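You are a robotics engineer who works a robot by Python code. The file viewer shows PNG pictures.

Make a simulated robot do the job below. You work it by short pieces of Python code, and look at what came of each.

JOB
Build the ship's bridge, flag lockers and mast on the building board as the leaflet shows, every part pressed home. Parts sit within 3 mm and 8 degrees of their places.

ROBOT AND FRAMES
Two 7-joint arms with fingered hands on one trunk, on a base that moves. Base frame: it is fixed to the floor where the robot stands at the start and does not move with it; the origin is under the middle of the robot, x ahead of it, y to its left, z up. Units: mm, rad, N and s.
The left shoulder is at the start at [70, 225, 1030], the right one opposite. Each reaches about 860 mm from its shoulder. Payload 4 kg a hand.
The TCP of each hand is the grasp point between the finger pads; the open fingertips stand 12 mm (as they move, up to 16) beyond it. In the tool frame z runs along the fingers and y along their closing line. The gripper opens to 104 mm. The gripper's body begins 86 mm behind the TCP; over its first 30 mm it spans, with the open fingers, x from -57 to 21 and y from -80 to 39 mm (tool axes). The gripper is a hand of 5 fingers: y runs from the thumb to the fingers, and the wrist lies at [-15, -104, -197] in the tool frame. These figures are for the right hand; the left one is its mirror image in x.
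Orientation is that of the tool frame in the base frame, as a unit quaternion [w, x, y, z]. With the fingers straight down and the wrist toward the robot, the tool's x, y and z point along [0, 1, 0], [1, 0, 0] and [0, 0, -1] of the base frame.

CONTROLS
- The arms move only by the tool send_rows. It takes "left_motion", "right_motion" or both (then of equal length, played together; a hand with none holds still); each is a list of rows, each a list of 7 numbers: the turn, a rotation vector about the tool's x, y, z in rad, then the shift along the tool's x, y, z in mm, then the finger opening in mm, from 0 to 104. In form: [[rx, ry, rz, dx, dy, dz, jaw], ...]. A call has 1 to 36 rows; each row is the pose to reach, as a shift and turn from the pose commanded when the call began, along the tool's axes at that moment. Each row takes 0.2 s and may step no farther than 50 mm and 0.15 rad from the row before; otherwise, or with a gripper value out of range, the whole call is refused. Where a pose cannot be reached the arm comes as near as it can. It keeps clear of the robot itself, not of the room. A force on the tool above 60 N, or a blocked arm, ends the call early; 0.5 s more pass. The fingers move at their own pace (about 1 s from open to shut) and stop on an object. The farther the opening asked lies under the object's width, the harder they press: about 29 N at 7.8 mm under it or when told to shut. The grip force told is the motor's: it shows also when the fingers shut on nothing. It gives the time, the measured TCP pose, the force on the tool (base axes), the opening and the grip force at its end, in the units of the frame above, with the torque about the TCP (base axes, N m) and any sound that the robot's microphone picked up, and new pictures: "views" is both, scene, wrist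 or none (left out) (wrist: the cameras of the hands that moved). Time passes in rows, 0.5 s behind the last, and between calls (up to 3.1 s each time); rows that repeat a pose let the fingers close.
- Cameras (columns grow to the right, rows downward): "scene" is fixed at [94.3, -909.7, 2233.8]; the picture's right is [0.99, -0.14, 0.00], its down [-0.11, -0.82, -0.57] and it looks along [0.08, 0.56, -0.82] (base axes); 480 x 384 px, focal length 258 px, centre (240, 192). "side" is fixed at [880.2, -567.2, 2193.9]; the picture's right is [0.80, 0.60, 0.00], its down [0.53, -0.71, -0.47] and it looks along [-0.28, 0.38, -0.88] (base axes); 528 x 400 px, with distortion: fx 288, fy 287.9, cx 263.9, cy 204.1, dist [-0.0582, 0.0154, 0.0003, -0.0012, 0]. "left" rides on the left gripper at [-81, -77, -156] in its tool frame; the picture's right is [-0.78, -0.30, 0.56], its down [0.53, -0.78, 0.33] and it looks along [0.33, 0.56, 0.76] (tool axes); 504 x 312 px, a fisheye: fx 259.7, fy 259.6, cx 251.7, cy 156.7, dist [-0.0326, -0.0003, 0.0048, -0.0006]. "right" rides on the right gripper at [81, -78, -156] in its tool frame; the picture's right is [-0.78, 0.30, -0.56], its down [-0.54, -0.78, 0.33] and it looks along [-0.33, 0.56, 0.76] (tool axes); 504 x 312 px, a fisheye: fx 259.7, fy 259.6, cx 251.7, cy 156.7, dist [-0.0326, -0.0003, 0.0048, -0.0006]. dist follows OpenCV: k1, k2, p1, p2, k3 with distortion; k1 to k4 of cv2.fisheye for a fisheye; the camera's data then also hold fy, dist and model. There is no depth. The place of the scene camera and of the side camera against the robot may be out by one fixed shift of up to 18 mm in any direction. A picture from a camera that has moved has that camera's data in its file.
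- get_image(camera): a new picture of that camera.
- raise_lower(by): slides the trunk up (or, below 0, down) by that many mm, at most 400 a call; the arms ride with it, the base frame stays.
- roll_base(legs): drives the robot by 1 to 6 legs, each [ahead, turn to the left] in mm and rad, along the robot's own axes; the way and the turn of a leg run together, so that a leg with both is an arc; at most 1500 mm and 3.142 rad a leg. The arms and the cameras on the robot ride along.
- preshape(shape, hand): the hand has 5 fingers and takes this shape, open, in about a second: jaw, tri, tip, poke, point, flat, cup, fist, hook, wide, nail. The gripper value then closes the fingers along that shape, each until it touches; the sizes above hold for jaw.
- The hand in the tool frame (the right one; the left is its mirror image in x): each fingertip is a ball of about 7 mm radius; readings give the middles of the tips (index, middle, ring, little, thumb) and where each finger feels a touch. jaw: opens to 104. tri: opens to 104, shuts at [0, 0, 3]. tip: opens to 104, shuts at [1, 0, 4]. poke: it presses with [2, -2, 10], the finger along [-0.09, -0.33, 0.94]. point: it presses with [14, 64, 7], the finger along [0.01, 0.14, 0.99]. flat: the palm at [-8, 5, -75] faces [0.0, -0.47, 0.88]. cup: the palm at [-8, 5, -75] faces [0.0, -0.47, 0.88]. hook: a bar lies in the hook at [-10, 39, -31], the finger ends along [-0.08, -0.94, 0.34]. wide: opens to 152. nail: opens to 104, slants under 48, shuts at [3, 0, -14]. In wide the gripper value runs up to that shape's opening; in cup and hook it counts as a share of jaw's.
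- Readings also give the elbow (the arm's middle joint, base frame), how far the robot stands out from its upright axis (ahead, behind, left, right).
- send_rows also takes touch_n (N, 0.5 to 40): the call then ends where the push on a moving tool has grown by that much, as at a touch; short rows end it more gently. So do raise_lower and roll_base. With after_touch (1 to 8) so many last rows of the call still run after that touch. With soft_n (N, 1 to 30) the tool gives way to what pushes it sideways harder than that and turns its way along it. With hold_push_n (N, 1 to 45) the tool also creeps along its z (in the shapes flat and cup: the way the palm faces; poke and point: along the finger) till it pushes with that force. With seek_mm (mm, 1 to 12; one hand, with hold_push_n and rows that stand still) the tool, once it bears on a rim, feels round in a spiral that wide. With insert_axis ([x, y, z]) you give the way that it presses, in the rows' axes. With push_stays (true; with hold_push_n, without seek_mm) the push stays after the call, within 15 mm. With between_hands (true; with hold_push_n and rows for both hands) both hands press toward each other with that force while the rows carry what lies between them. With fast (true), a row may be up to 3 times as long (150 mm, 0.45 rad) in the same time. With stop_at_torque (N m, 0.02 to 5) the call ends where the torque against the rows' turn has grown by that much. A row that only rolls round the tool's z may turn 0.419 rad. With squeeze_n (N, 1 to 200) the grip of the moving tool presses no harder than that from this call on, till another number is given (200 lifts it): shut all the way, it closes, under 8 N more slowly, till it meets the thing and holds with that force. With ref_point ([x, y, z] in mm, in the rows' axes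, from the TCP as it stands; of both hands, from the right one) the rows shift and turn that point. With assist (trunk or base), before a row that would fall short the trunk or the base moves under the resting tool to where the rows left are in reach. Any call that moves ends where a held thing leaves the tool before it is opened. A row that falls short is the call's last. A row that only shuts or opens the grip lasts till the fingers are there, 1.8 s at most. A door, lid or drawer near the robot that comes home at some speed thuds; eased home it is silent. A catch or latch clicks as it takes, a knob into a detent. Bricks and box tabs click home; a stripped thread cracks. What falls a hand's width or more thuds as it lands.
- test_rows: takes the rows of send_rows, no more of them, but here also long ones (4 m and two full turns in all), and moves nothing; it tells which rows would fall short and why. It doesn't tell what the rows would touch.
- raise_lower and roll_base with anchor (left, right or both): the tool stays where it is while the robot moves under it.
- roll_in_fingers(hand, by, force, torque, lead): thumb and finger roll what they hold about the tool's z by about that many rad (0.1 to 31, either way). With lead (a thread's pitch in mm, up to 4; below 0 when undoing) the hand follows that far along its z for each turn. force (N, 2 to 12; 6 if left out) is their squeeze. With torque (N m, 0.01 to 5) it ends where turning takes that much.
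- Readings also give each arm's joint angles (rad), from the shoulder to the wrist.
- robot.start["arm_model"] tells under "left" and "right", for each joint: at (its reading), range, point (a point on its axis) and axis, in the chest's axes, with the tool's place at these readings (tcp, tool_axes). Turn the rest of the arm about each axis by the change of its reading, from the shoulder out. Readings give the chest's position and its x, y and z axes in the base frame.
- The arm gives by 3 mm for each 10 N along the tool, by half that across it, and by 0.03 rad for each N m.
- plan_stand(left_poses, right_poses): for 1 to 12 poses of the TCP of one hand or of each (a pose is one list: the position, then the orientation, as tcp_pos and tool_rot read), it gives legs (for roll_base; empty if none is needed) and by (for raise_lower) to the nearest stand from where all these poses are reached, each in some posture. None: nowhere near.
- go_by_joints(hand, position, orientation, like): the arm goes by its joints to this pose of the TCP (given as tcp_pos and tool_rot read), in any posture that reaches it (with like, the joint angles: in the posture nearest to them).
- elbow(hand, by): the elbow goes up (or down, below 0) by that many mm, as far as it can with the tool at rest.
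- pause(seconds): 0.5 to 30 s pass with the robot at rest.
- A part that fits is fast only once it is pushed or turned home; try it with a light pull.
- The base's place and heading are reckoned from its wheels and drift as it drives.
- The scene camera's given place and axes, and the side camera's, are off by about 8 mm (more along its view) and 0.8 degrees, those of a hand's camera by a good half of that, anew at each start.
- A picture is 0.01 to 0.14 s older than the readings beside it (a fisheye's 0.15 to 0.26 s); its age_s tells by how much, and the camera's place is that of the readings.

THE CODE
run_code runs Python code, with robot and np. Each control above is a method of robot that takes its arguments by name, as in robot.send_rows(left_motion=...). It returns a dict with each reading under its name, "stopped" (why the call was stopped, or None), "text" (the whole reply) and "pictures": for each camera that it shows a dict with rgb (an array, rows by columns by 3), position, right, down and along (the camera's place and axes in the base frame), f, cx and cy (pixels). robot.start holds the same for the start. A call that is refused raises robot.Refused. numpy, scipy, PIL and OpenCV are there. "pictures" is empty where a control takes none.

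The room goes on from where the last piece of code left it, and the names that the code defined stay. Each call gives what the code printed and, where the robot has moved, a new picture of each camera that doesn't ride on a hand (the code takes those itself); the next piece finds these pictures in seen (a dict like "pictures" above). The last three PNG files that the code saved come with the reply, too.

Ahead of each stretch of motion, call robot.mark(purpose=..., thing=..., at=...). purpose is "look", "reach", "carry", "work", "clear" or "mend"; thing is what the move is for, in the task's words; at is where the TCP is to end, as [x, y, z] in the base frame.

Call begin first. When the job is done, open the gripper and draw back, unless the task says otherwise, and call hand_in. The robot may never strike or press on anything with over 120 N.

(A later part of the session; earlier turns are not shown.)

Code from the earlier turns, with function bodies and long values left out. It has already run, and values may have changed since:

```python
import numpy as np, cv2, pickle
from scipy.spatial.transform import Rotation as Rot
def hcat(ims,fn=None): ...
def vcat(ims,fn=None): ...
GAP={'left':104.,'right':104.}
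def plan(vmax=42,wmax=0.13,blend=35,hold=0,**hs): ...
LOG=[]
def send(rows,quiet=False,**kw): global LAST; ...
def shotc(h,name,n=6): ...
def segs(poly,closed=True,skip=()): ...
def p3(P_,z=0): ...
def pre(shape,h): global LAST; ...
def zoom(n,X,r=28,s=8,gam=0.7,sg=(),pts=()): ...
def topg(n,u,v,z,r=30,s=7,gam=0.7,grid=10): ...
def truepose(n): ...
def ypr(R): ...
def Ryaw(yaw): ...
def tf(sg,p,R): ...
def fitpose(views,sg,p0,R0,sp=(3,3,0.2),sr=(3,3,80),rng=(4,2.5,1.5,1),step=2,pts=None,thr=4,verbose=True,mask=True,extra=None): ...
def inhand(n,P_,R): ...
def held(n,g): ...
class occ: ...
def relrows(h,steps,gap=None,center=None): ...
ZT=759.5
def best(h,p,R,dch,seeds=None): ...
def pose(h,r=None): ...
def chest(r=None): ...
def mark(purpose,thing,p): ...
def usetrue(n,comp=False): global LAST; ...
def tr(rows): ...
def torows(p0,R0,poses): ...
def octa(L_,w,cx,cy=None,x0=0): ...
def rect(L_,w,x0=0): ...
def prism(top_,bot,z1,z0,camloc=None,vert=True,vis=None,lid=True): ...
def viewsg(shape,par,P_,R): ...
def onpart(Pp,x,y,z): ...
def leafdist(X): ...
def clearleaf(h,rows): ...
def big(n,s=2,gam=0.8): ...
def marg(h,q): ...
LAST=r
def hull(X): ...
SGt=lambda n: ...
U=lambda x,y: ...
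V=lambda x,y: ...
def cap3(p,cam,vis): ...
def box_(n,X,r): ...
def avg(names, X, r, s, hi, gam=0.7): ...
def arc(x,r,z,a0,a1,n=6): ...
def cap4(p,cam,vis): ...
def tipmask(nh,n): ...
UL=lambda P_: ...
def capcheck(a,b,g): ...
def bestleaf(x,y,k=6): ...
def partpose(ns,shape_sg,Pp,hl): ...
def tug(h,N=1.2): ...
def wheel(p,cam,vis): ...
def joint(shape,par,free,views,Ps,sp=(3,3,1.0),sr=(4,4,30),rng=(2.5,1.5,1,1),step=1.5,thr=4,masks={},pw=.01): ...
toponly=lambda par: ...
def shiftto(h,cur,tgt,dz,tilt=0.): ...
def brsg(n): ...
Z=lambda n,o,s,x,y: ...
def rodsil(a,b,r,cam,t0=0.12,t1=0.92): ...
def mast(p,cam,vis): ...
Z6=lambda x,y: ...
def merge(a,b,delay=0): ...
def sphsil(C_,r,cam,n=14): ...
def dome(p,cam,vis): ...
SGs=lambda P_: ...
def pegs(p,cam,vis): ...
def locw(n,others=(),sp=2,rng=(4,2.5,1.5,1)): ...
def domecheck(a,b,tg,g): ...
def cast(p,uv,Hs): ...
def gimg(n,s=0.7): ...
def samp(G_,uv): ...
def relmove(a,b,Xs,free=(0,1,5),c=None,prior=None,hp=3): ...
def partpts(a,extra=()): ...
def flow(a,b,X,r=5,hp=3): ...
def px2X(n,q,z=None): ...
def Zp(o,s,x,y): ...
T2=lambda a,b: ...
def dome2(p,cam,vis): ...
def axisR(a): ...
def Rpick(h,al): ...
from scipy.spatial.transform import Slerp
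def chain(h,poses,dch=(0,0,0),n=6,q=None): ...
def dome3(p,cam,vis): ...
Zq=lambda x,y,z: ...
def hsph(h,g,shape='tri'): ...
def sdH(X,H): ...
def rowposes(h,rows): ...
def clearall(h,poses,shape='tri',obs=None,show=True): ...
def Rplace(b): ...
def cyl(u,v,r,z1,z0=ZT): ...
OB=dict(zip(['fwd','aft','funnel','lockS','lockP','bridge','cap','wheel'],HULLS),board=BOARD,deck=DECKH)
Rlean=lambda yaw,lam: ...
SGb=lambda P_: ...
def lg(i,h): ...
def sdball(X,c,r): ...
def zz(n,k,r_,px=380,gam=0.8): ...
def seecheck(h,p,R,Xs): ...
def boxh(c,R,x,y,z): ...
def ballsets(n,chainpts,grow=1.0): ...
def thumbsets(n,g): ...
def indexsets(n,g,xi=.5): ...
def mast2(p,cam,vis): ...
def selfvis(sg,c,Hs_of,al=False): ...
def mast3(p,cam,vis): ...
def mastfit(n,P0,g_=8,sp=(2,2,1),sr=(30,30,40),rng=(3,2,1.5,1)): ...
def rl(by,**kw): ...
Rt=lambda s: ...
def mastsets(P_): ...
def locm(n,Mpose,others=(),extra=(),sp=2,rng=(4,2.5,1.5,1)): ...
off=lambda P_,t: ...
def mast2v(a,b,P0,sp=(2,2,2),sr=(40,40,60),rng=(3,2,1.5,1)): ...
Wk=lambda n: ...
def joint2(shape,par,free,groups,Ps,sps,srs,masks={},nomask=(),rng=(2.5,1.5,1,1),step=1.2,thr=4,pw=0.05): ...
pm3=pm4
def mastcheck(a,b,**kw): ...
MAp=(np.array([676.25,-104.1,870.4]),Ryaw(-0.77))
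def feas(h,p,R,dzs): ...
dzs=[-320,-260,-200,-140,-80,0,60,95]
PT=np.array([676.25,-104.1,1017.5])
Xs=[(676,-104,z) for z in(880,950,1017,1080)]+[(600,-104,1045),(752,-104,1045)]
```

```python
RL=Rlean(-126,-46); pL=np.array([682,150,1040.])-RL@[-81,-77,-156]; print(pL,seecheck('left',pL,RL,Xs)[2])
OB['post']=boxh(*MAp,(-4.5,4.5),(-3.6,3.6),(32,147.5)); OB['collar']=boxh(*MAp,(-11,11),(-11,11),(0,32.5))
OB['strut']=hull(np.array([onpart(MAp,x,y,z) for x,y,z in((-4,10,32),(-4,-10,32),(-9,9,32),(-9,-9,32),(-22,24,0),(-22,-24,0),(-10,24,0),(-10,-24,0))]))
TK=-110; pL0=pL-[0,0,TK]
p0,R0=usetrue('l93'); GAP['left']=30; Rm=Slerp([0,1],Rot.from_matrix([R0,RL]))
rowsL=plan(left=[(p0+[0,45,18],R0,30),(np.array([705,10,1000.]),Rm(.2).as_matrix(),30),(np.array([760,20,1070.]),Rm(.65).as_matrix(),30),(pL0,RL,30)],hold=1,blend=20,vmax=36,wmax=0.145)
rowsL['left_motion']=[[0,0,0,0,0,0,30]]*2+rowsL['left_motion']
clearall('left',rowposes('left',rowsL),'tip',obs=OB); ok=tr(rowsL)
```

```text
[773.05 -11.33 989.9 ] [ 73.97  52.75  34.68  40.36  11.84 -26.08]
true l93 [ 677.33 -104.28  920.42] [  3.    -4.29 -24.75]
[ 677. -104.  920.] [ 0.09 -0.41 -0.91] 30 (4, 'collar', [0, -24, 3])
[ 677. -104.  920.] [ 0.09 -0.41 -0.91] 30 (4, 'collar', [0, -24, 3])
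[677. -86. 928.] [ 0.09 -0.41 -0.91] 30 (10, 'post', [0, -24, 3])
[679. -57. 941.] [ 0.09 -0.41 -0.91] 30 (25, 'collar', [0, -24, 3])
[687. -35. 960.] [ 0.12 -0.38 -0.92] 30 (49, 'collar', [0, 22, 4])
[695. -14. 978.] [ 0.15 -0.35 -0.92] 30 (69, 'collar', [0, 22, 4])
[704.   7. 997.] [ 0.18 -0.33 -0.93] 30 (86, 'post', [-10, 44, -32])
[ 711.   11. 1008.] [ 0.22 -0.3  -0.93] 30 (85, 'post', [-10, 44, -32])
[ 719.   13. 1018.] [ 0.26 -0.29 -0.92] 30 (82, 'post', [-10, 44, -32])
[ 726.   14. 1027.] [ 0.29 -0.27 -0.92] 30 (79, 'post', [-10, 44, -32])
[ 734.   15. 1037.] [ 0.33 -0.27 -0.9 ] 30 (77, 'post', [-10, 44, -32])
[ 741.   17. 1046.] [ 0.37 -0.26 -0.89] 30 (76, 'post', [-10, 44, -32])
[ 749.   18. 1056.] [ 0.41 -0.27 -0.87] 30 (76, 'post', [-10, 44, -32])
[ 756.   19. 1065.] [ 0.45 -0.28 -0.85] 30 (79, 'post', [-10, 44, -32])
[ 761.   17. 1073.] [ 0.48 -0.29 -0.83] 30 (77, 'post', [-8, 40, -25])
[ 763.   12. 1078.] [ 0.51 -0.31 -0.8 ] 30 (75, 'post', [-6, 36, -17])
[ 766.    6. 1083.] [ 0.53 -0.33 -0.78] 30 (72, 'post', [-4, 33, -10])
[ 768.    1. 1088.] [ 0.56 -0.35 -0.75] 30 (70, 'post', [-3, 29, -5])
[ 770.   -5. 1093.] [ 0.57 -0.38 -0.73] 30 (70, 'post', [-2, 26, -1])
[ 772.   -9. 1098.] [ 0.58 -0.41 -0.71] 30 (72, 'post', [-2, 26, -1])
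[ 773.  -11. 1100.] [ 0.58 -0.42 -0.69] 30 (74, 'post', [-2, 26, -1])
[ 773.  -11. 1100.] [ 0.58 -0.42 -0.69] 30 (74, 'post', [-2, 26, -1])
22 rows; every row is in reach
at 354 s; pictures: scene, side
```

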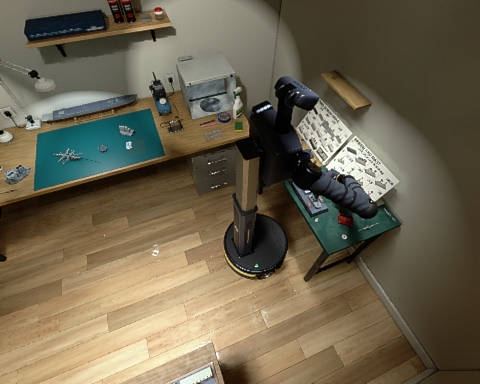

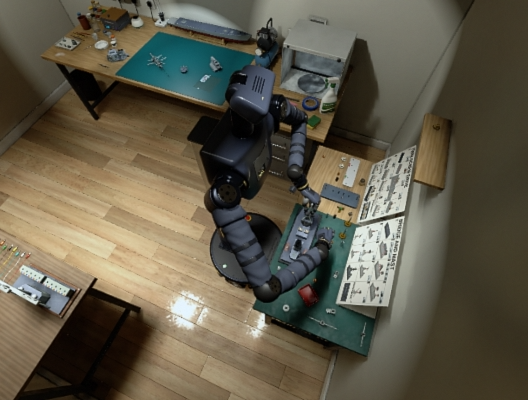

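```python
RB=Rlean(98,-7); GB=np.array([930.5,-473,777.]); gB=GB-RB@[0,-1.5,3.3]
mark('reach','radar platform',gB); r=pre('tip','right')
p0,R0=pose('right')
rowsR=plan(right=[(np.array([850,-300,960.]),Rlean(110,15),60),(gB+[0,0,220+32],RB,38)],hold=1,blend=40,vmax=36)
GAP0=dict(GAP); GAP0['left']=30
rows=merge(rowsL,rowsR,delay=6); clearleaf('right',rowsR['right_motion']); ok=tr(rows)
print(min(leafdist(gB+RB@s[:3])[0]-s[3] for s in hsph('right',38,'tip')), feas('right',gB,RB,[-240,-220,-200]))
S2=hsph('right',38,'tip'); X=gB+S2[:,:3]@RB.T; print('hand v max where u>935:',(X[:,1]+S2[:,3])[X[:,0]+S2[:,3]>935].max())
```

```text
None 94.5 [[0.4, 53.4, 4.6], [-9.0, -4.7, -43.8], [-24.6, -7.8, -54.8], [-35.7, -7.8, -60.9], [1.0, -58.7, 2.9]]
camera, hand to leaflet [289.06 106.14]
22 rows; every row is in reach
-5.7822624795059845  6:0.35  6:0.35  4:0.35
hand v max where u>935: -410.1777955700108
at 355 s; pictures: scene, side
```

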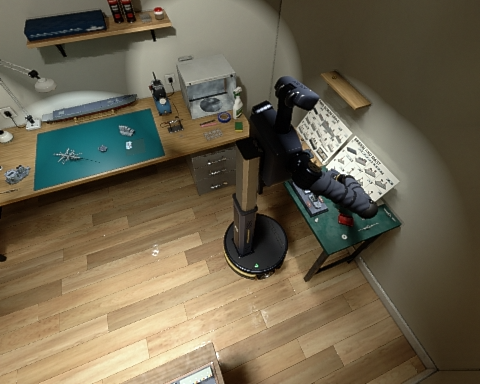

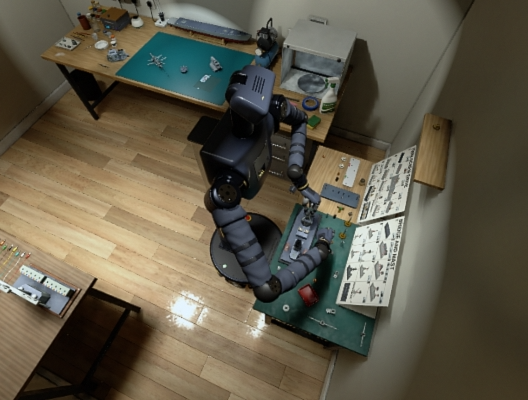

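```python
S2=hsph('right',38,'tip'); X=gB+S2[:,:3]@RB.T; dd=leafdist(X)-S2[:,3]
for i in np.argsort(dd)[:8]: print(np.round(S2[i]),np.round(X[i]),round(dd[i],1))
```

```text
[-46.  34. -86.  11.] [ 982. -430.  860.] -5.8
[-45.  28. -72.  10.] [ 980. -436.  846.] -4.3
[ -36.   28. -100.   22.] [ 974. -437.  875.] -1.8
[-28.  29. -52.  10.] [ 961. -438.  828.] 1.2
[-29.  35. -67.  10.] [ 962. -431.  843.] 3.6
[-45.  22. -58.   9.] [ 979. -443.  832.] 4.1
[-28.  22. -37.   9.] [ 960. -445.  814.] 5.7
[-29.  42. -82.  11.] [ 963. -424.  858.] 9.2
at 355 s; pictures: none, as the robot has not moved
```

```python
for lam in(4,8,12):
    R=Rlean(98,lam); g=GB-R@[0,-1,3.5]; S2=hsph('right',36,'tri'); X=g+S2[:,:3]@R.T
    print(lam,(leafdist(X)-S2[:,3]).min(),feas('right',g,R,[-220,-180,-140,-100]),'| thread',feas('right',PT+[0,0,32],Rlean(-.8,lam),[-140,-100,-60,-20]))
```

```text
4 4.716462566384532  6:0.54  6:0.56  6:0.57  4:0.31 | thread  4:0.32  4:0.31  4:0.32  2:0.34
8 5.520533157768895  6:0.62  6:0.62  6:0.67  4:0.52 | thread  2:0.35  2:0.31  2:0.29  2:0.29
12 6.347421947622813  6:0.72  6:0.78  4:0.81  4:0.65 | thread  2:0.30  2:0.27  2:0.25  2:0.24
at 355 s; pictures: none, as the robot has not moved
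```

```python
p0,R0=pose('right')
for lam,dz in((8,0),(8,-50),(4,0)):
    rr={'right_motion':torows(p0,R0,[(np.array([780,-250,1060.+dz]),Rlean(50,lam),30),(PT+[0,0,45+dz],Rlean(-.8,lam),30),(PT+[0,0,28+dz],Rlean(-.8,lam),30)])}
    t=robot.test_rows(**rr); print(lam,dz,t['text'][:600])
for o in chain('right',[pose('right'),(np.array([930,-473,890.]),Rlean(98,8)),(np.array([800,-300,1050.]),Rlean(60,8)),(PT+[0,0,32],Rlean(-.8,8))]): print(o)
```

```text
8 0 every row is in reach
right fingertips at the last pose, as now bent (base frame): [[732.0, 90.0, 1043.0], [675.0, 73.0, 1094.0], [676.0, 58.0, 1104.0], [677.0, 48.0, 1112.0], [620.0, 62.0, 1045.0]]
8 -50 every row is in reach
right fingertips at the last pose, as now bent (base frame): [[732.0, 90.0, 993.0], [675.0, 73.0, 1044.0], [676.0, 58.0, 1054.0], [677.0, 48.0, 1062.0], [620.0, 62.0, 995.0]]
4 0 every row is in reach
right fingertips at the last pose, as now bent (base frame): [[732.0, 90.0, 1043.0], [676.0, 70.0, 1094.0], [677.0, 54.0, 1103.0], [678.0, 44.0, 1110.0], [620.0, 62.0, 1045.0]]
(0.0, (4, 0.57), array([ 0.91,  0.54, -0.84,  0.61,  1.65, -1.38, -1.99]), array([ 638., -540., 1180.]))
(0.0, (4, 0.4), array([ 0.92,  0.96, -1.15,  2.11,  1.07, -1.  , -0.01]), array([ 566., -643., 1232.]))
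(0.0, (4, 0.2), array([ 1.66, -0.11, -1.97,  2.11,  1.01, -1.69,  2.24]), array([ 728., -330., 1368.]))
at 357 s; pictures: scene, side
```

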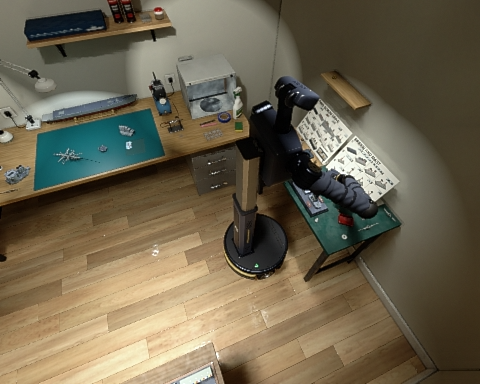

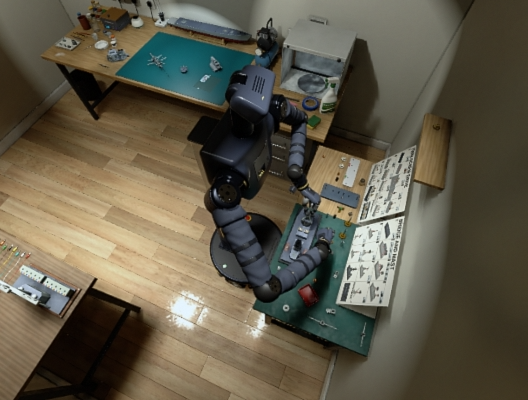

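```python
RB=Rlean(98,8); GB=np.array([930.5,-473,777.5]); gB=GB-RB@[0,-1,3.5]
mark('reach','radar platform',gB); r=pre('tri','right')
p0,R0=pose('left'); print(p0); GAP['left']=30; Rm=Slerp([0,1],Rot.from_matrix([R0,RL]))
rowsL=plan(left=[(p0+[0,48,14],R0,30),(np.array([715,15,965.]),Rm(.2).as_matrix(),30),(np.array([765,20,985.]),Rm(.65).as_matrix(),30),(pL,RL,30)],hold=1,blend=20,vmax=36,wmax=0.145)
rowsL['left_motion']=[[0,0,0,0,0,0,30]]*2+rowsL['left_motion']
print([x[:2] for x in clearall('left',rowposes('left',rowsL),'tip',obs=OB,show=False)])
rowsR=plan(right=[(np.array([850,-310,915.]),Rlean(110,22),60),(gB+[0,-2,110+30],RB,32)],hold=1,blend=40,vmax=30)
GAP0=dict(GAP); GAP0['left']=30
rows=merge(rowsL,rowsR,delay=5); clearleaf('right',rowsR['right_motion']); assert tr(rows)
mark('clear','mast',pL); r=send(rows)
shotc('left','l94',4); shotc('right','r107',4)
hcat([big('l94',1.5 if False else 2),big('r107',2)],'a.png')
```

```text
None 96.1 [[8.1, 54.1, 5.0], [-9.3, 56.2, 4.3], [-24.6, -7.8, -54.8], [-35.7, -7.8, -60.9], [0.3, -60.0, 1.0]]
[ 677.63 -104.33  920.5 ]
[(4, 'collar'), (4, 'collar'), (10, 'collar'), (26, 'collar'), (38, 'domeP'), (58, 'domeS'), (78, 'domeS'), (82, 'domeS'), (82, 'domeS'), (82, 'post'), (80, 'post'), (78, 'post'), (77, 'post'), (77, 'post'), (75, 'post'), (71, 'post'), (68, 'post'), (65, 'post'), (63, 'post'), (62, 'post'), (61, 'post'), (61, 'post')]
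camera, hand to leaflet [265.51  68.25]
22 rows; every row is in reach
t 363.8 stopped  
  left T [774.93 -12.02 989.5 ] ypr [-126.     -0.04   46.1 ] F [-0.06 -0.61 -0.6 ] Fm  gap 28.7 grip 0.1 q [1.016, 1.143, -1.599, 1.943, -0.932, 0.506, 0.763] 
   touch None
  right T [ 928.23 -473.76  921.4 ] ypr [98.27  0.04 -8.07] F [ 0.8  -0.11 -0.2 ] Fm  gap 31.1 grip 0.0 q [1.183, 0.688, -1.623, 0.756, 2.3, -1.178, -1.993] 
   touch None
at 364 s; pictures: scene, side
```

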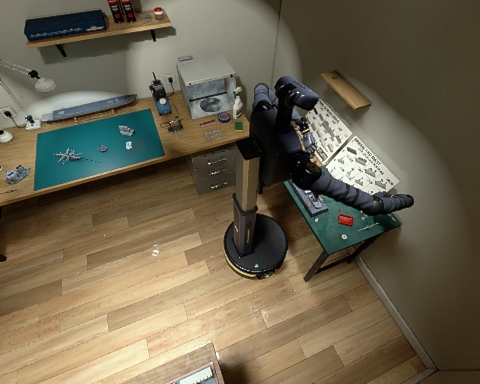

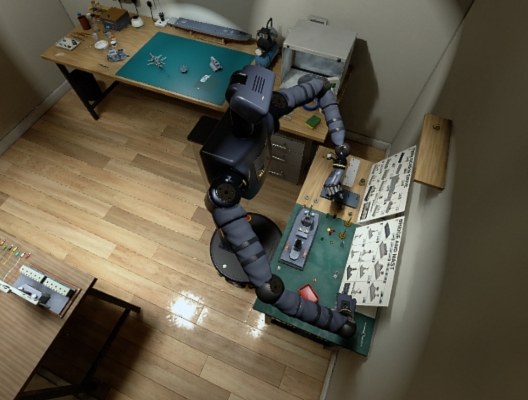

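```python
big('l94',2).save('a.png'); big('r107',2).save('b.png'); print(LAST['text'][-300:])
```

```text
rn about the tool's z of: [1.047, -0.524]
trunk travel left (down, up): [-843.0, 97.0]
robot x, y, heading: [362.6, -62.7, 0.262]
stands out: [646.0, 270.0, 585.0, 485.0]
chest position: [362.2, -62.3, 1347.6]
chest axes: [[0.9674, 0.2532, -0.0002], [-0.2532, 0.9674, -0.0001], [0.0002, 0.0001, 1.0]]
at 364 s; pictures: a.png, b.png
```

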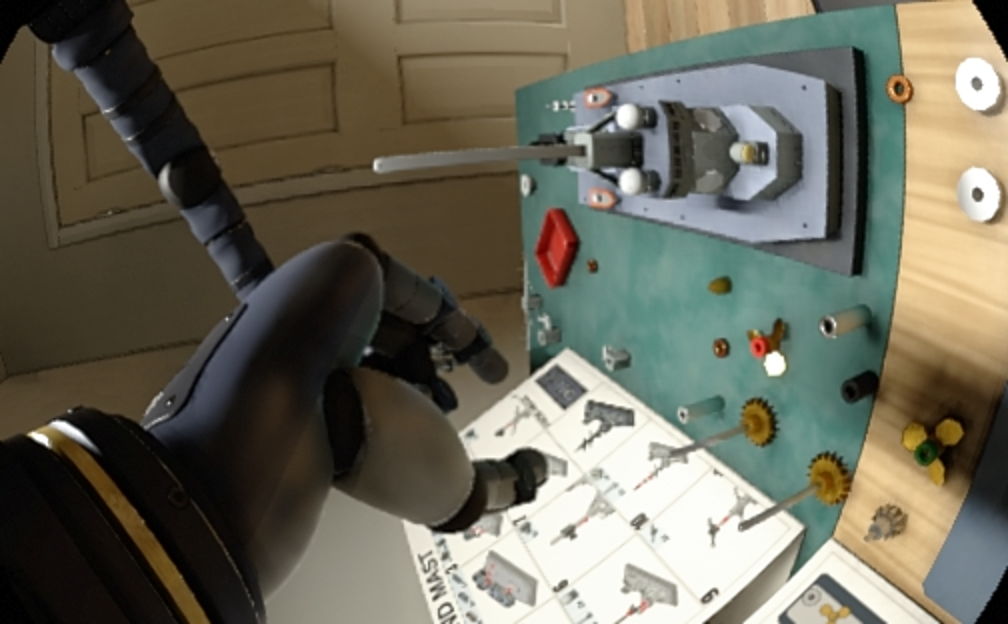

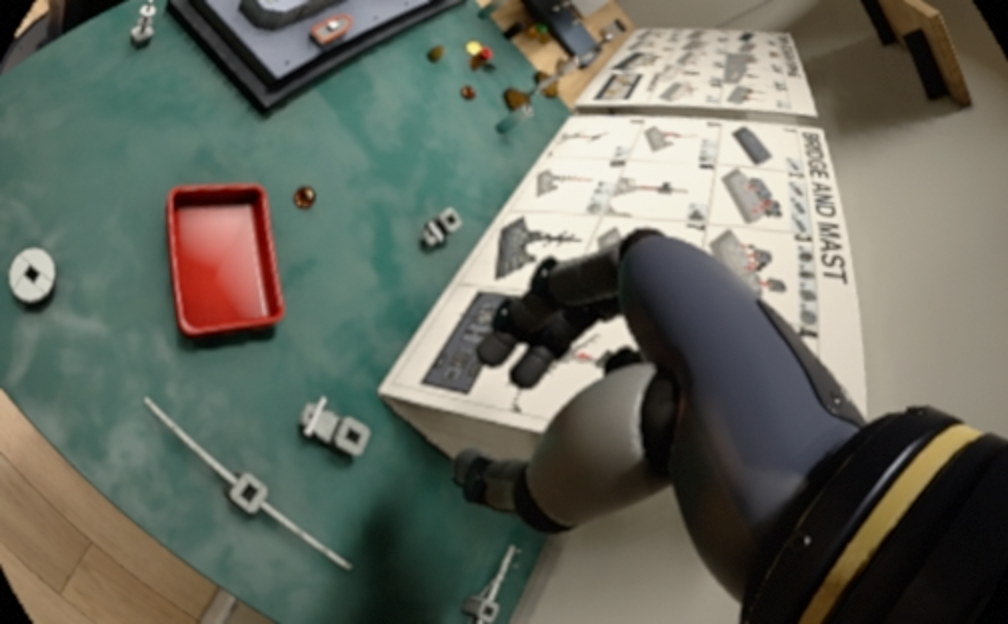

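```python
locm('r107',MAp,sp=3,rng=(5,3,2,1)); locm('l94',MAp)
Mf=fitpose(['l94'],viewsg(mast3,pm3,*MAp),*MAp,sp=(1,.3,.7),sr=(1,8,10),rng=(2,1.5,1),step=1.2); print(onpart(Mf,0,0,147))
vcat([hcat([topg('r107',915,-473,784,35,8,0.8),topg('r107',900,-298,784,35,8,0.8),topg('r107',720,-537,770,35,8,0.8)]),hcat([topg('r107',896,-537,781,85,4,0.8),topg('r107',1090,-522,778,85,4,0.8)])],'a.png')
zoom('r107',np.array([918,-474,775.]),26,14,0.9).save('b.png')
```

```text
loc r107 leaf 6 screws 2 edges 62 0.13 shift [-1.5  -0.72  0.31] [-1.5   2.33  0.96] tcp true [ 927.47 -472.72  920.99] read [ 928.23 -473.76  921.4 ] [ 929.41 -471.87  921.04]
loc l94 leaf 14 screws 7 edges 180 0.2 shift [-1.74 -0.13 -1.02] [-3.7   0.46  0.93] tcp true [772.2  -12.89 989.75] read [774.93 -12.02 989.5 ] [773.8  -12.66 990.19]
pose [ 676.18 -104.09  871.33] ypr [-0.83 -0.02  0.01] d [-0.07  0.01  0.93  0.25 -0.44 -1.09] sd [0.09 0.25 0.16 0.99 1.03 7.95] [(282, 0.26)]
[ 676.11 -104.12 1018.33]
at 364 s; pictures: a.png, b.png
```

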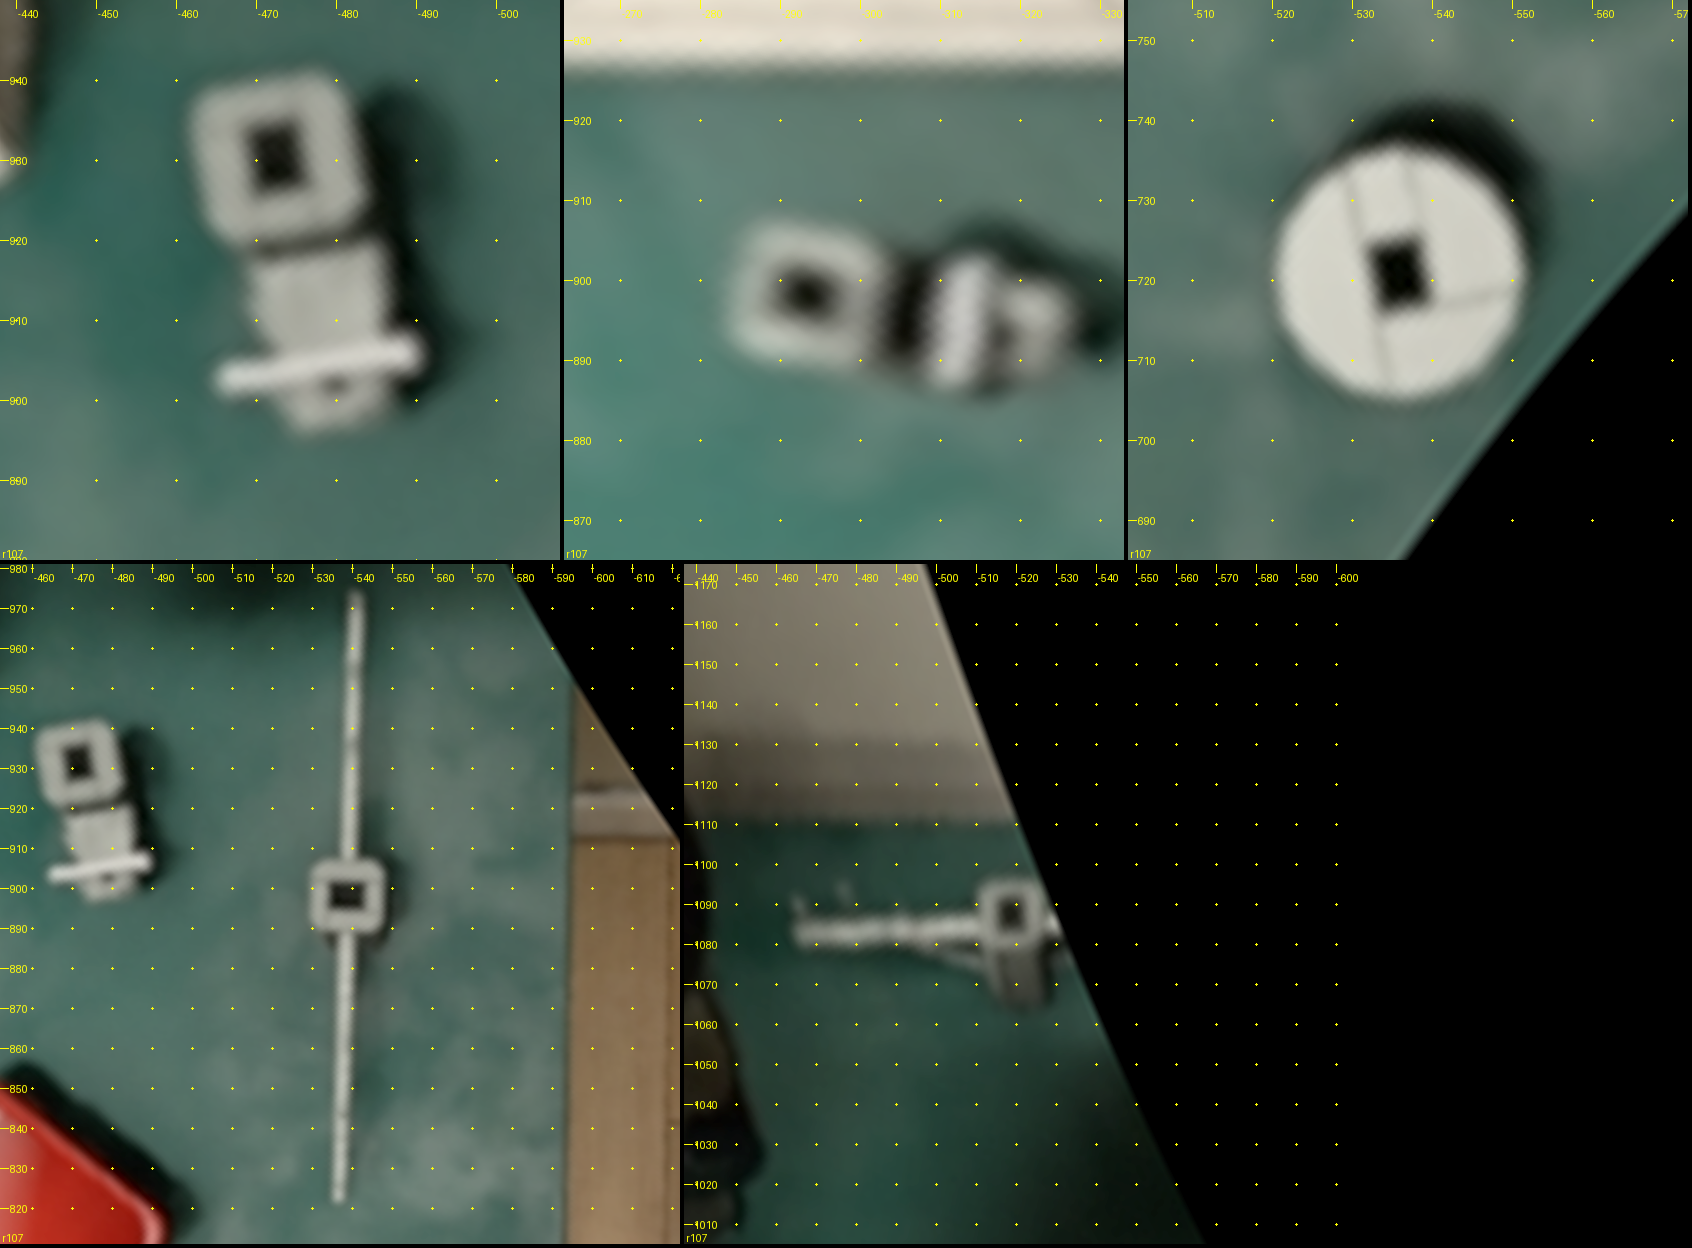

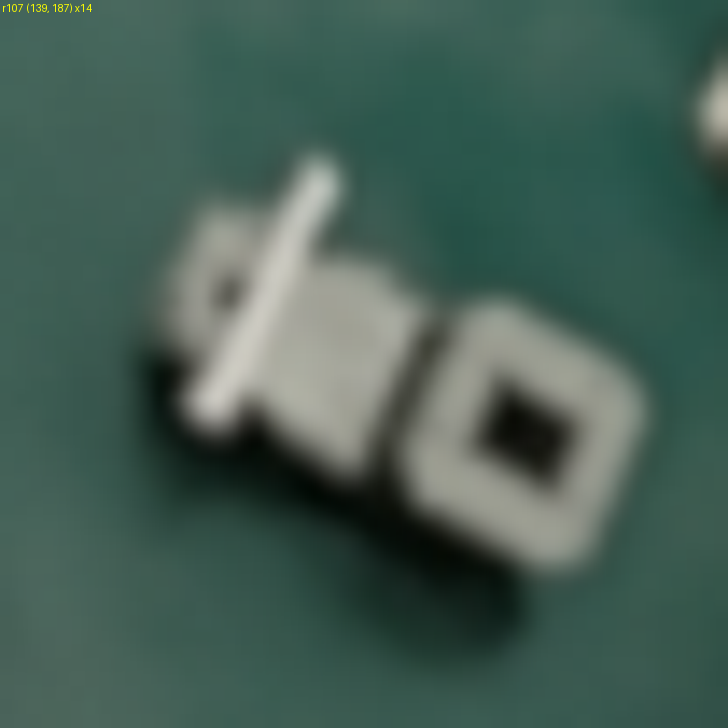

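```python
mark('reach','radar platform',gB)
r=rl(-110); TK=-110
shotc('right','r108',4); locm('r108',MAp,sp=3,rng=(5,3,2,1))
def sleeve(p,cam,vis):
    H,Lt,wt,ct,Lb,wb,hx,hy=p[:8]
    sg,v=prism(octa(Lt,wt,ct),octa(Lb,wb,ct),H,0,cam,vis=vis)
    return list(sg)+list(segs(p3(rect(hx,hy),H))),v
def platB(p,cam,vis):
    v0,c=(None,np.array([100,100,300.]) if cam is None else cam) if vis is None else vis
    sg,v0=sleeve(p,cam,v0); H=p[0]
    sg=[s for s in sg if np.array(s)[:,2].min()>H-.1 or np.array(s)[:,0].max()<8.5]
    xr,zr,yr,rr,zp,wp=p[8:14]
    sg+=rodsil((xr,-yr,zr),(xr,yr,zr),rr,c,t0=.05,t1=.95)
    sg+=[(np.array([12.5,s*wp,zp]),np.array([20,s*wp,zp])) for s in(-1,1)]
    return sg,(v0,c)
pB=np.array([24.3,20.2,20.2,3,20.4,20.4,10,8,26.5,23,12,1.7,14,8.3]); B0=(np.array([930.3,-472.6,ZT]),Ryaw(-169-90))
print(B0[1][:,0])
hcat([zoom(n,onpart(B0,10,0,15),r_,s_,0.9,sg=tf(viewsg(platB,pB,*B0)(n),*B0)) for n,r_,s_ in(('r108',40,8),('r107',26,12),('l93',16,18))],'a.png'); big('r108',2).save('b.png')
```

```text
t 365.7 stopped  
  left T [773.5 -10.8 880.4] ypr [-126.05   -0.14   46.12] F [ 0.1   0.39 -0.5 ] Fm  gap 28.7 grip 0.1 q [1.012, 1.145, -1.593, 1.944, -0.934, 0.508, 0.766] 
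   touch None
  right T [ 927.62 -474.11  813.3 ] ypr [98.27  0.04 -8.07] F [-0.44 -0.09 -0.3 ] Fm  gap 31.1 grip 0.1 q [1.183, 0.689, -1.621, 0.757, 2.297, -1.18, -1.99] 
   touch None
None ['trunk travel left (down, up): [-733.0, 207.0]', 'chest position: [361.3, -61.6, 1238.7]']
loc r108 leaf 14 screws 0 edges 0 None shift [-0.04  0.05 -2.08] [-1.37 -1.   -1.75] tcp true [ 927.82 -471.76  810.57] read [ 927.62 -474.11  813.3 ] [ 927.55 -471.44  812.69]
[-0.98 -0.19 -0.  ]
at 366 s; pictures: scene, side, a.png, b.png
```

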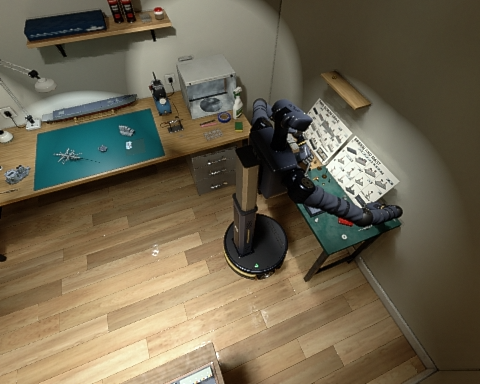

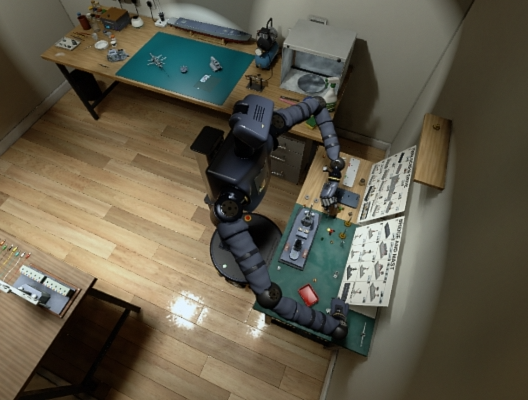

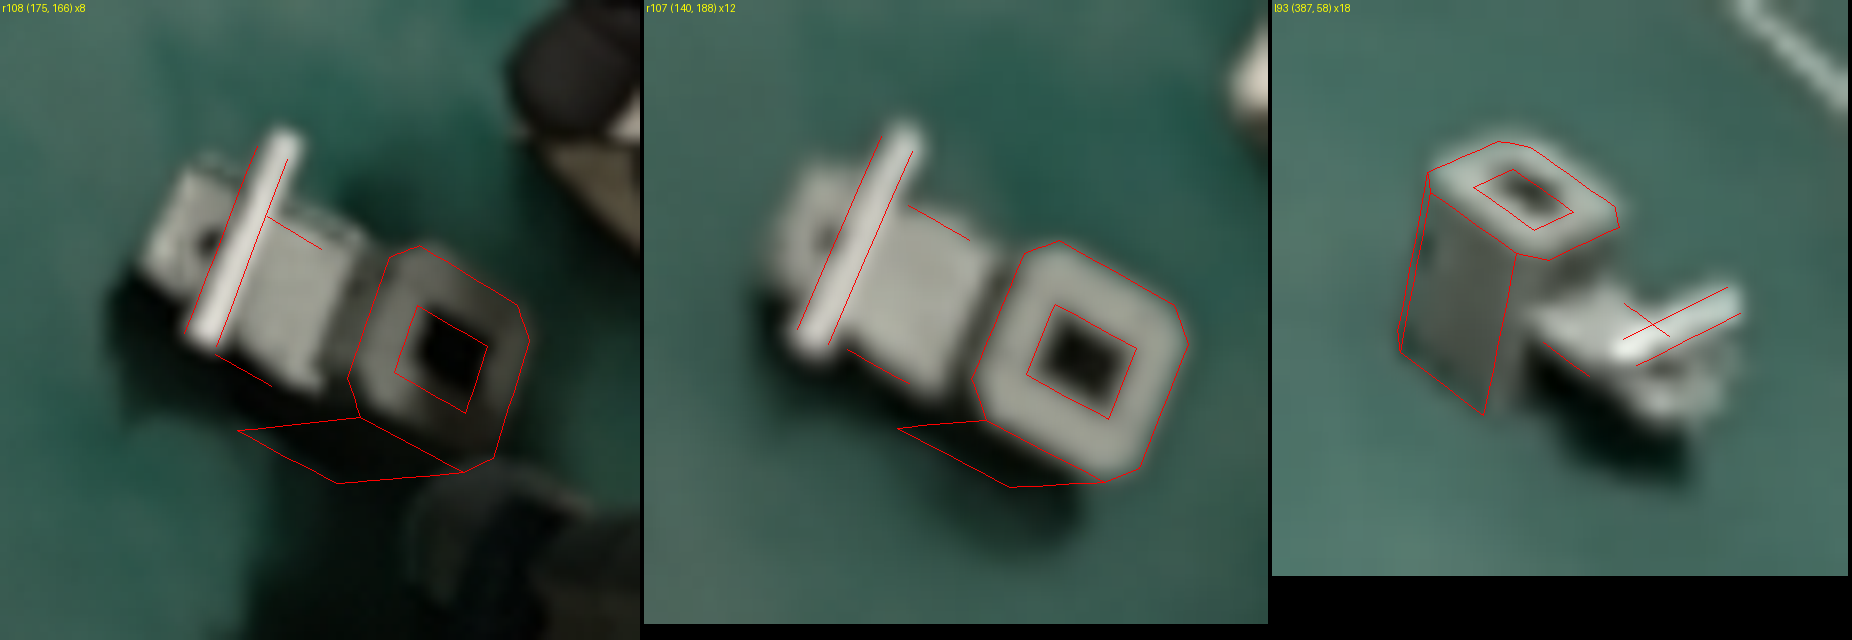

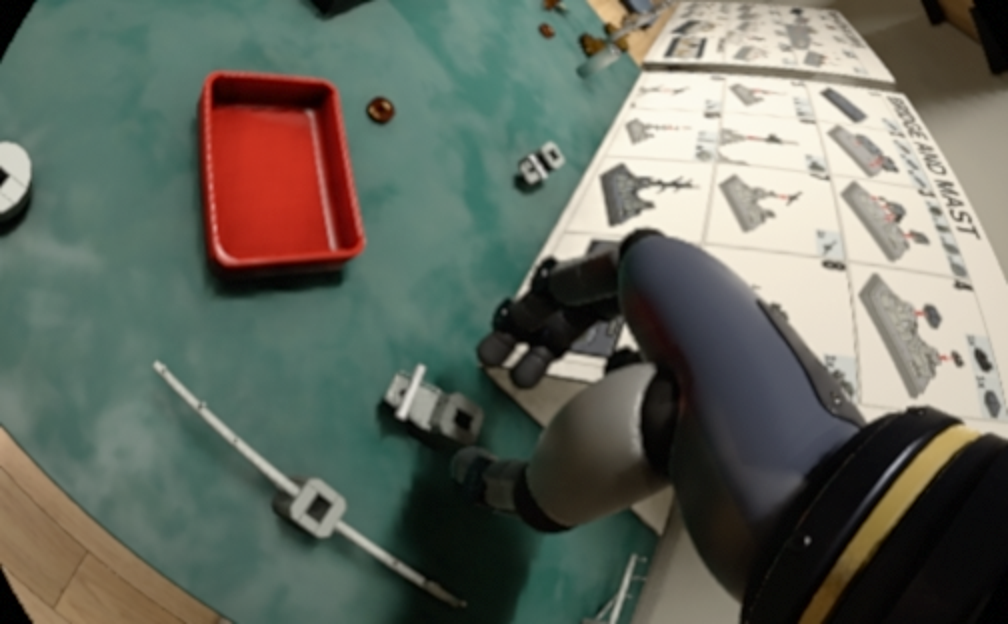

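```python
pB,(B1,B2)=joint2(platB,pB,[0,1,2,3,6,7,8,9,11,12,13],[['r107','l93','r16'],['r108']],[B0,B0],[(2,2,.2),(2,2,.7)],[(1,1,60),(1,1,60)],nomask=(),rng=(2,1.5,1,1),step=.8)
print(B1[0],ypr(B1[1]),B2[0],ypr(B2[1]),np.degrees(np.arctan2(*B2[1][1::-1,0])))
hcat([zoom(n,onpart(B0,10,0,15),r_,s_,0.9,sg=tf(viewsg(platB,pB,*P_)(n),*P_)) for n,r_,s_,P_ in(('r108',40,8,B2),('r107',26,12,B1),('l93',16,18,B1))],'a.png')
```

```text
par [25.53 19.14 19.11  2.91 20.4  20.4   8.95  7.06 25.24 22.14 12.    1.49 14.5   7.83] [(166, 0.12), (92, 0.25), (151, 0.17), (203, 0.13)]
[ 929.92 -472.67  759.4 ] [ -80.72    0.06 -179.99] [ 930.12 -471.69  759.4 ] [ -81.2     0.05 -179.96] -171.19561813363242
at 366 s; pictures: a.png
```

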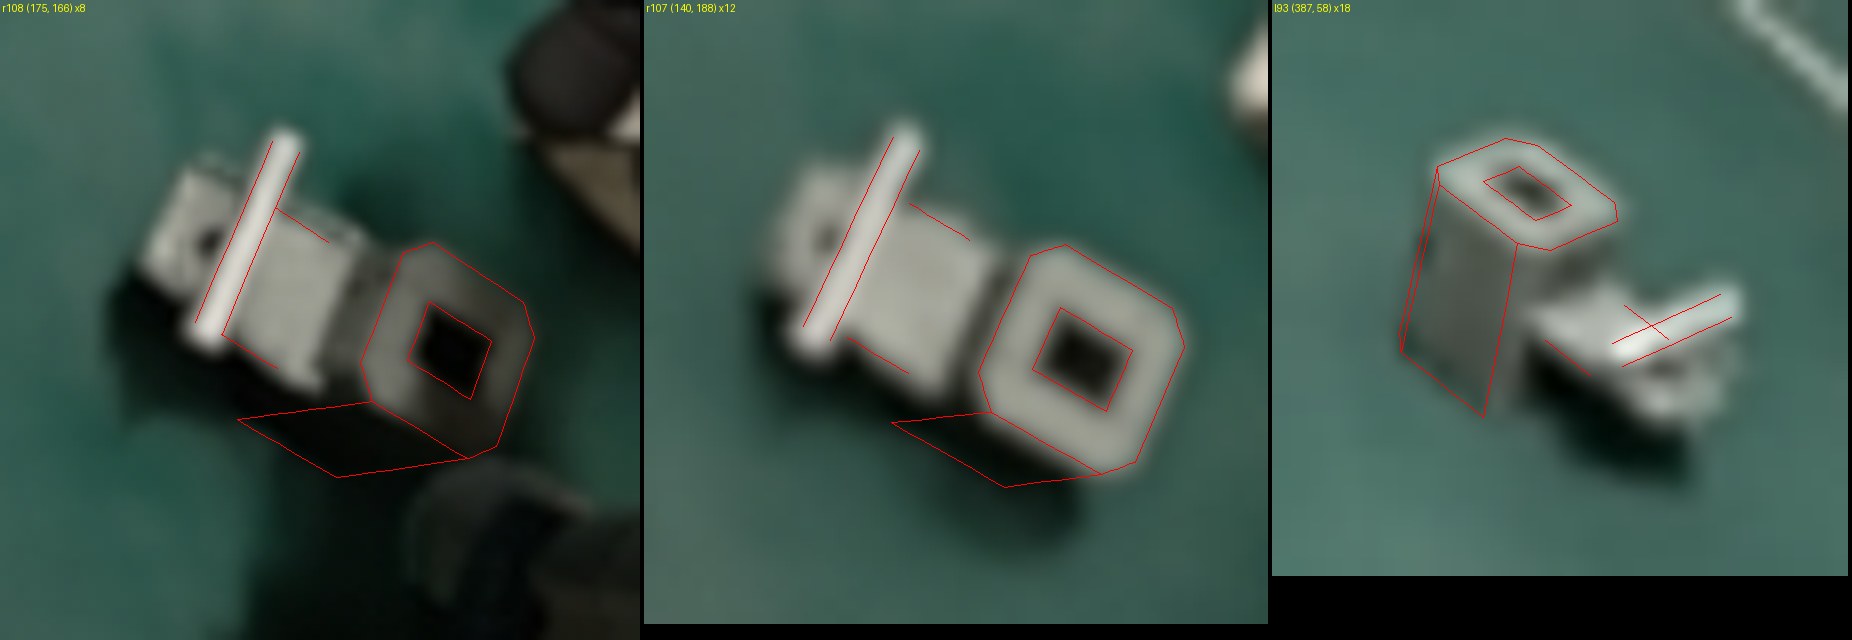

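```python
RB=Rlean(98.8,8); tipB=np.array([0,-0.6,3.8]); gB=B2[0]+[0,0,20]-RB@tipB
p0,R0=usetrue('r108'); GAP['right']=30
r=send({'right_motion':torows(p0,R0,[(gB+[0,0,z],RB,30) for z in(22,17,12,7,3,0.5,0,0)])},touch_n=2.5)
shotc('right','r109',4); locm('r109',MAp,sp=2); print(LAST['right_fingertips'])
def partfit(n,shape,par,P0,g_,sp=(2,2,.7),sr=(3,3,40),rng=(3,2,1.5,1),zg=20,tri_=True):
    with occ(n,*thumbsets(n,g_)): P_=fitpose([n],viewsg(shape,par,*P0),*P0,sp=sp,sr=sr,rng=rng,step=.8,mask=False,thr=3)
    g=inhand(n,*P_); print('grip point in hand',g[0]+g[1][:,2]*zg,'axis',g[1][:,2],'x',g[1][:,0]); return P_,g
B3,gP=partfit('r109',platB,pB,B2,30)
tp,tR=truepose('r109'); tt=[tp+tR@np.array(LAST['right_fingertips'][i]) for i in(0,1,4)]
hcat([zoom('r109',onpart(B3,5,0,18),45,7,0.6,sg=tf(viewsg(platB,pB,*B3)('r109'),*B3),pts=tt),zoom('r109',onpart(B3,5,0,18),45,7,0.6)],'a.png')
```

```text
true r108 [ 927.82 -471.76  810.57] [98.19 -0.01 -8.04]
t 367.4 stopped  
  right T [ 929.25 -473.83  783.5 ] ypr [98.86 -0.03 -8.09] F [ 0.56  0.16 -0.1 ] Fm  gap 28.9 grip 0.1 q [1.127, 0.609, -1.592, 0.609, 2.304, -1.204, -2.077] 
   touch None
loc r109 leaf 10 screws 0 edges 0 None shift [-0.75  1.3   0.08] [-0.19 -0.6   0.46] tcp true [ 929.18 -470.83  782.84] read [ 929.25 -473.83  783.5 ] [ 929.88 -472.13  782.72]
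[[9.1, 22.0, 4.1], [-9.2, 21.9, 2.9], [-24.6, -7.8, -54.8], [-36.5, -8.0, -61.7], [-0.1, -23.6, 2.8]]
pose [ 930.55 -471.81  759.71] ypr [99.   -0.01 -0.02] d [ 0.43 -0.12  0.31 -0.83  0.21  3.41] sd [0.24 0.22 0.36 2.69 2.85 5.91] [(241, 0.26)]
grip point in hand [-0.74 -1.18  3.27] axis [-0.14  0.   -0.99] x [ 0.99 -0.   -0.14]
at 367 s; pictures: scene, side, a.png
```

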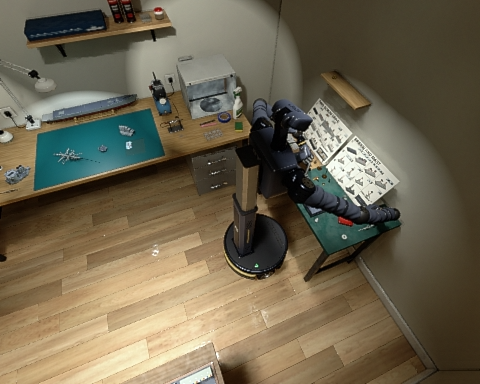

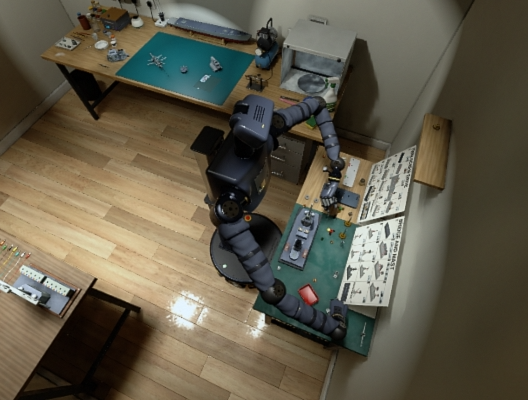

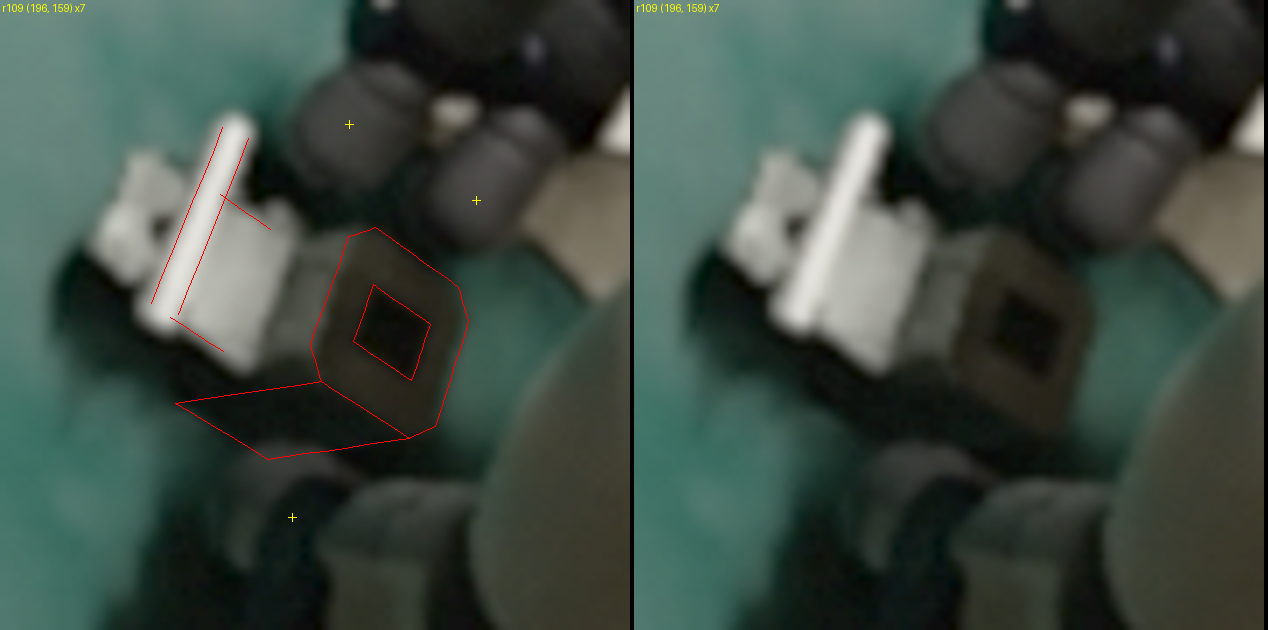

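```python
r=send(relrows('right',[([0,0,0],None,0)]*3),squeeze_n=6); GAP['right']=0
shotc('right','r110',4); B4,gP=partfit('r110',platB,pB,held('r110',gP),16,sp=(2,2,.4),sr=(30,30,60))
mark('carry','radar platform',np.array([676.2,-104.1,927.]))
r=rl(110); TK=0
shotc('right','r111',4); B5,gP=partfit('r111',platB,pB,held('r111',gP),16,sp=(1,1,.4),sr=(30,30,60))
hcat([zoom(n,onpart(P_,5,0,18),45,7,0.6,sg=tf(viewsg(platB,pB,*P_)(n),*P_)) for n,P_ in(('r110',B4),('r111',B5))],'a.png')
```

```text
t 368.9 stopped  
  right T [ 929.1 -474.   783.5] ypr [98.75 -0.04 -8.1 ] F [ 0.07 -0.12  0.7 ] Fm [-0.03  0.12  0.23] gap 13.2 grip 4.3 q [1.127, 0.609, -1.592, 0.609, 2.302, -1.204, -2.075] 
   touch [[6.0, 9.8, 5.0], [-7.5, 9.3, 4.5], None, None, [0.0, -8.5, 2.4]]
pose [ 930.92 -472.85  760.03] ypr [94.98 -0.7   0.16] d [ -0.3    0.45   0.37  11.71   3.89 -69.49] sd [0.38 0.28 0.34 7.7  8.06 7.6 ] [(217, 0.27)]
grip point in hand [-0.6  -0.94  2.87] axis [-0.14 -0.01 -0.99] x [ 0.99  0.07 -0.14]
t 370.9 stopped  
  left T [774.46 -12.61 988.4 ] ypr [-126.11    0.     46.09] F [0.18 0.26 0.3 ] Fm  gap 28.7 grip 0.0 q [1.016, 1.145, -1.599, 1.944, -0.934, 0.506, 0.766] 
   touch None
  right T [ 930.73 -474.86  892.2 ] ypr [98.86 -0.03 -8.09] F [-0.45 -0.5  -0.5 ] Fm  gap 13.4 grip 4.1 q [1.136, 0.607, -1.614, 0.606, 2.323, -1.201, -2.082] 
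   touch [[5.6, 10.0, 5.0], [-7.8, 9.5, 3.9], None, None, [-0.2, -8.3, 3.2]]
None ['trunk travel left (down, up): [-843.0, 97.0]', 'chest position: [362.9, -62.9, 1348.0]']
pose [ 933.14 -471.61  868.98] ypr [93.47  0.12  0.13] d [  0.08  -0.29  -0.19 -14.11  -2.15 -25.84] sd [0.33 0.27 0.32 7.58 6.76 7.6 ] [(234, 0.29)]
grip point in hand [-0.6  -0.95  3.07] axis [-0.14  0.   -0.99] x [ 0.99  0.09 -0.14]
at 371 s; pictures: scene, side, a.png
```

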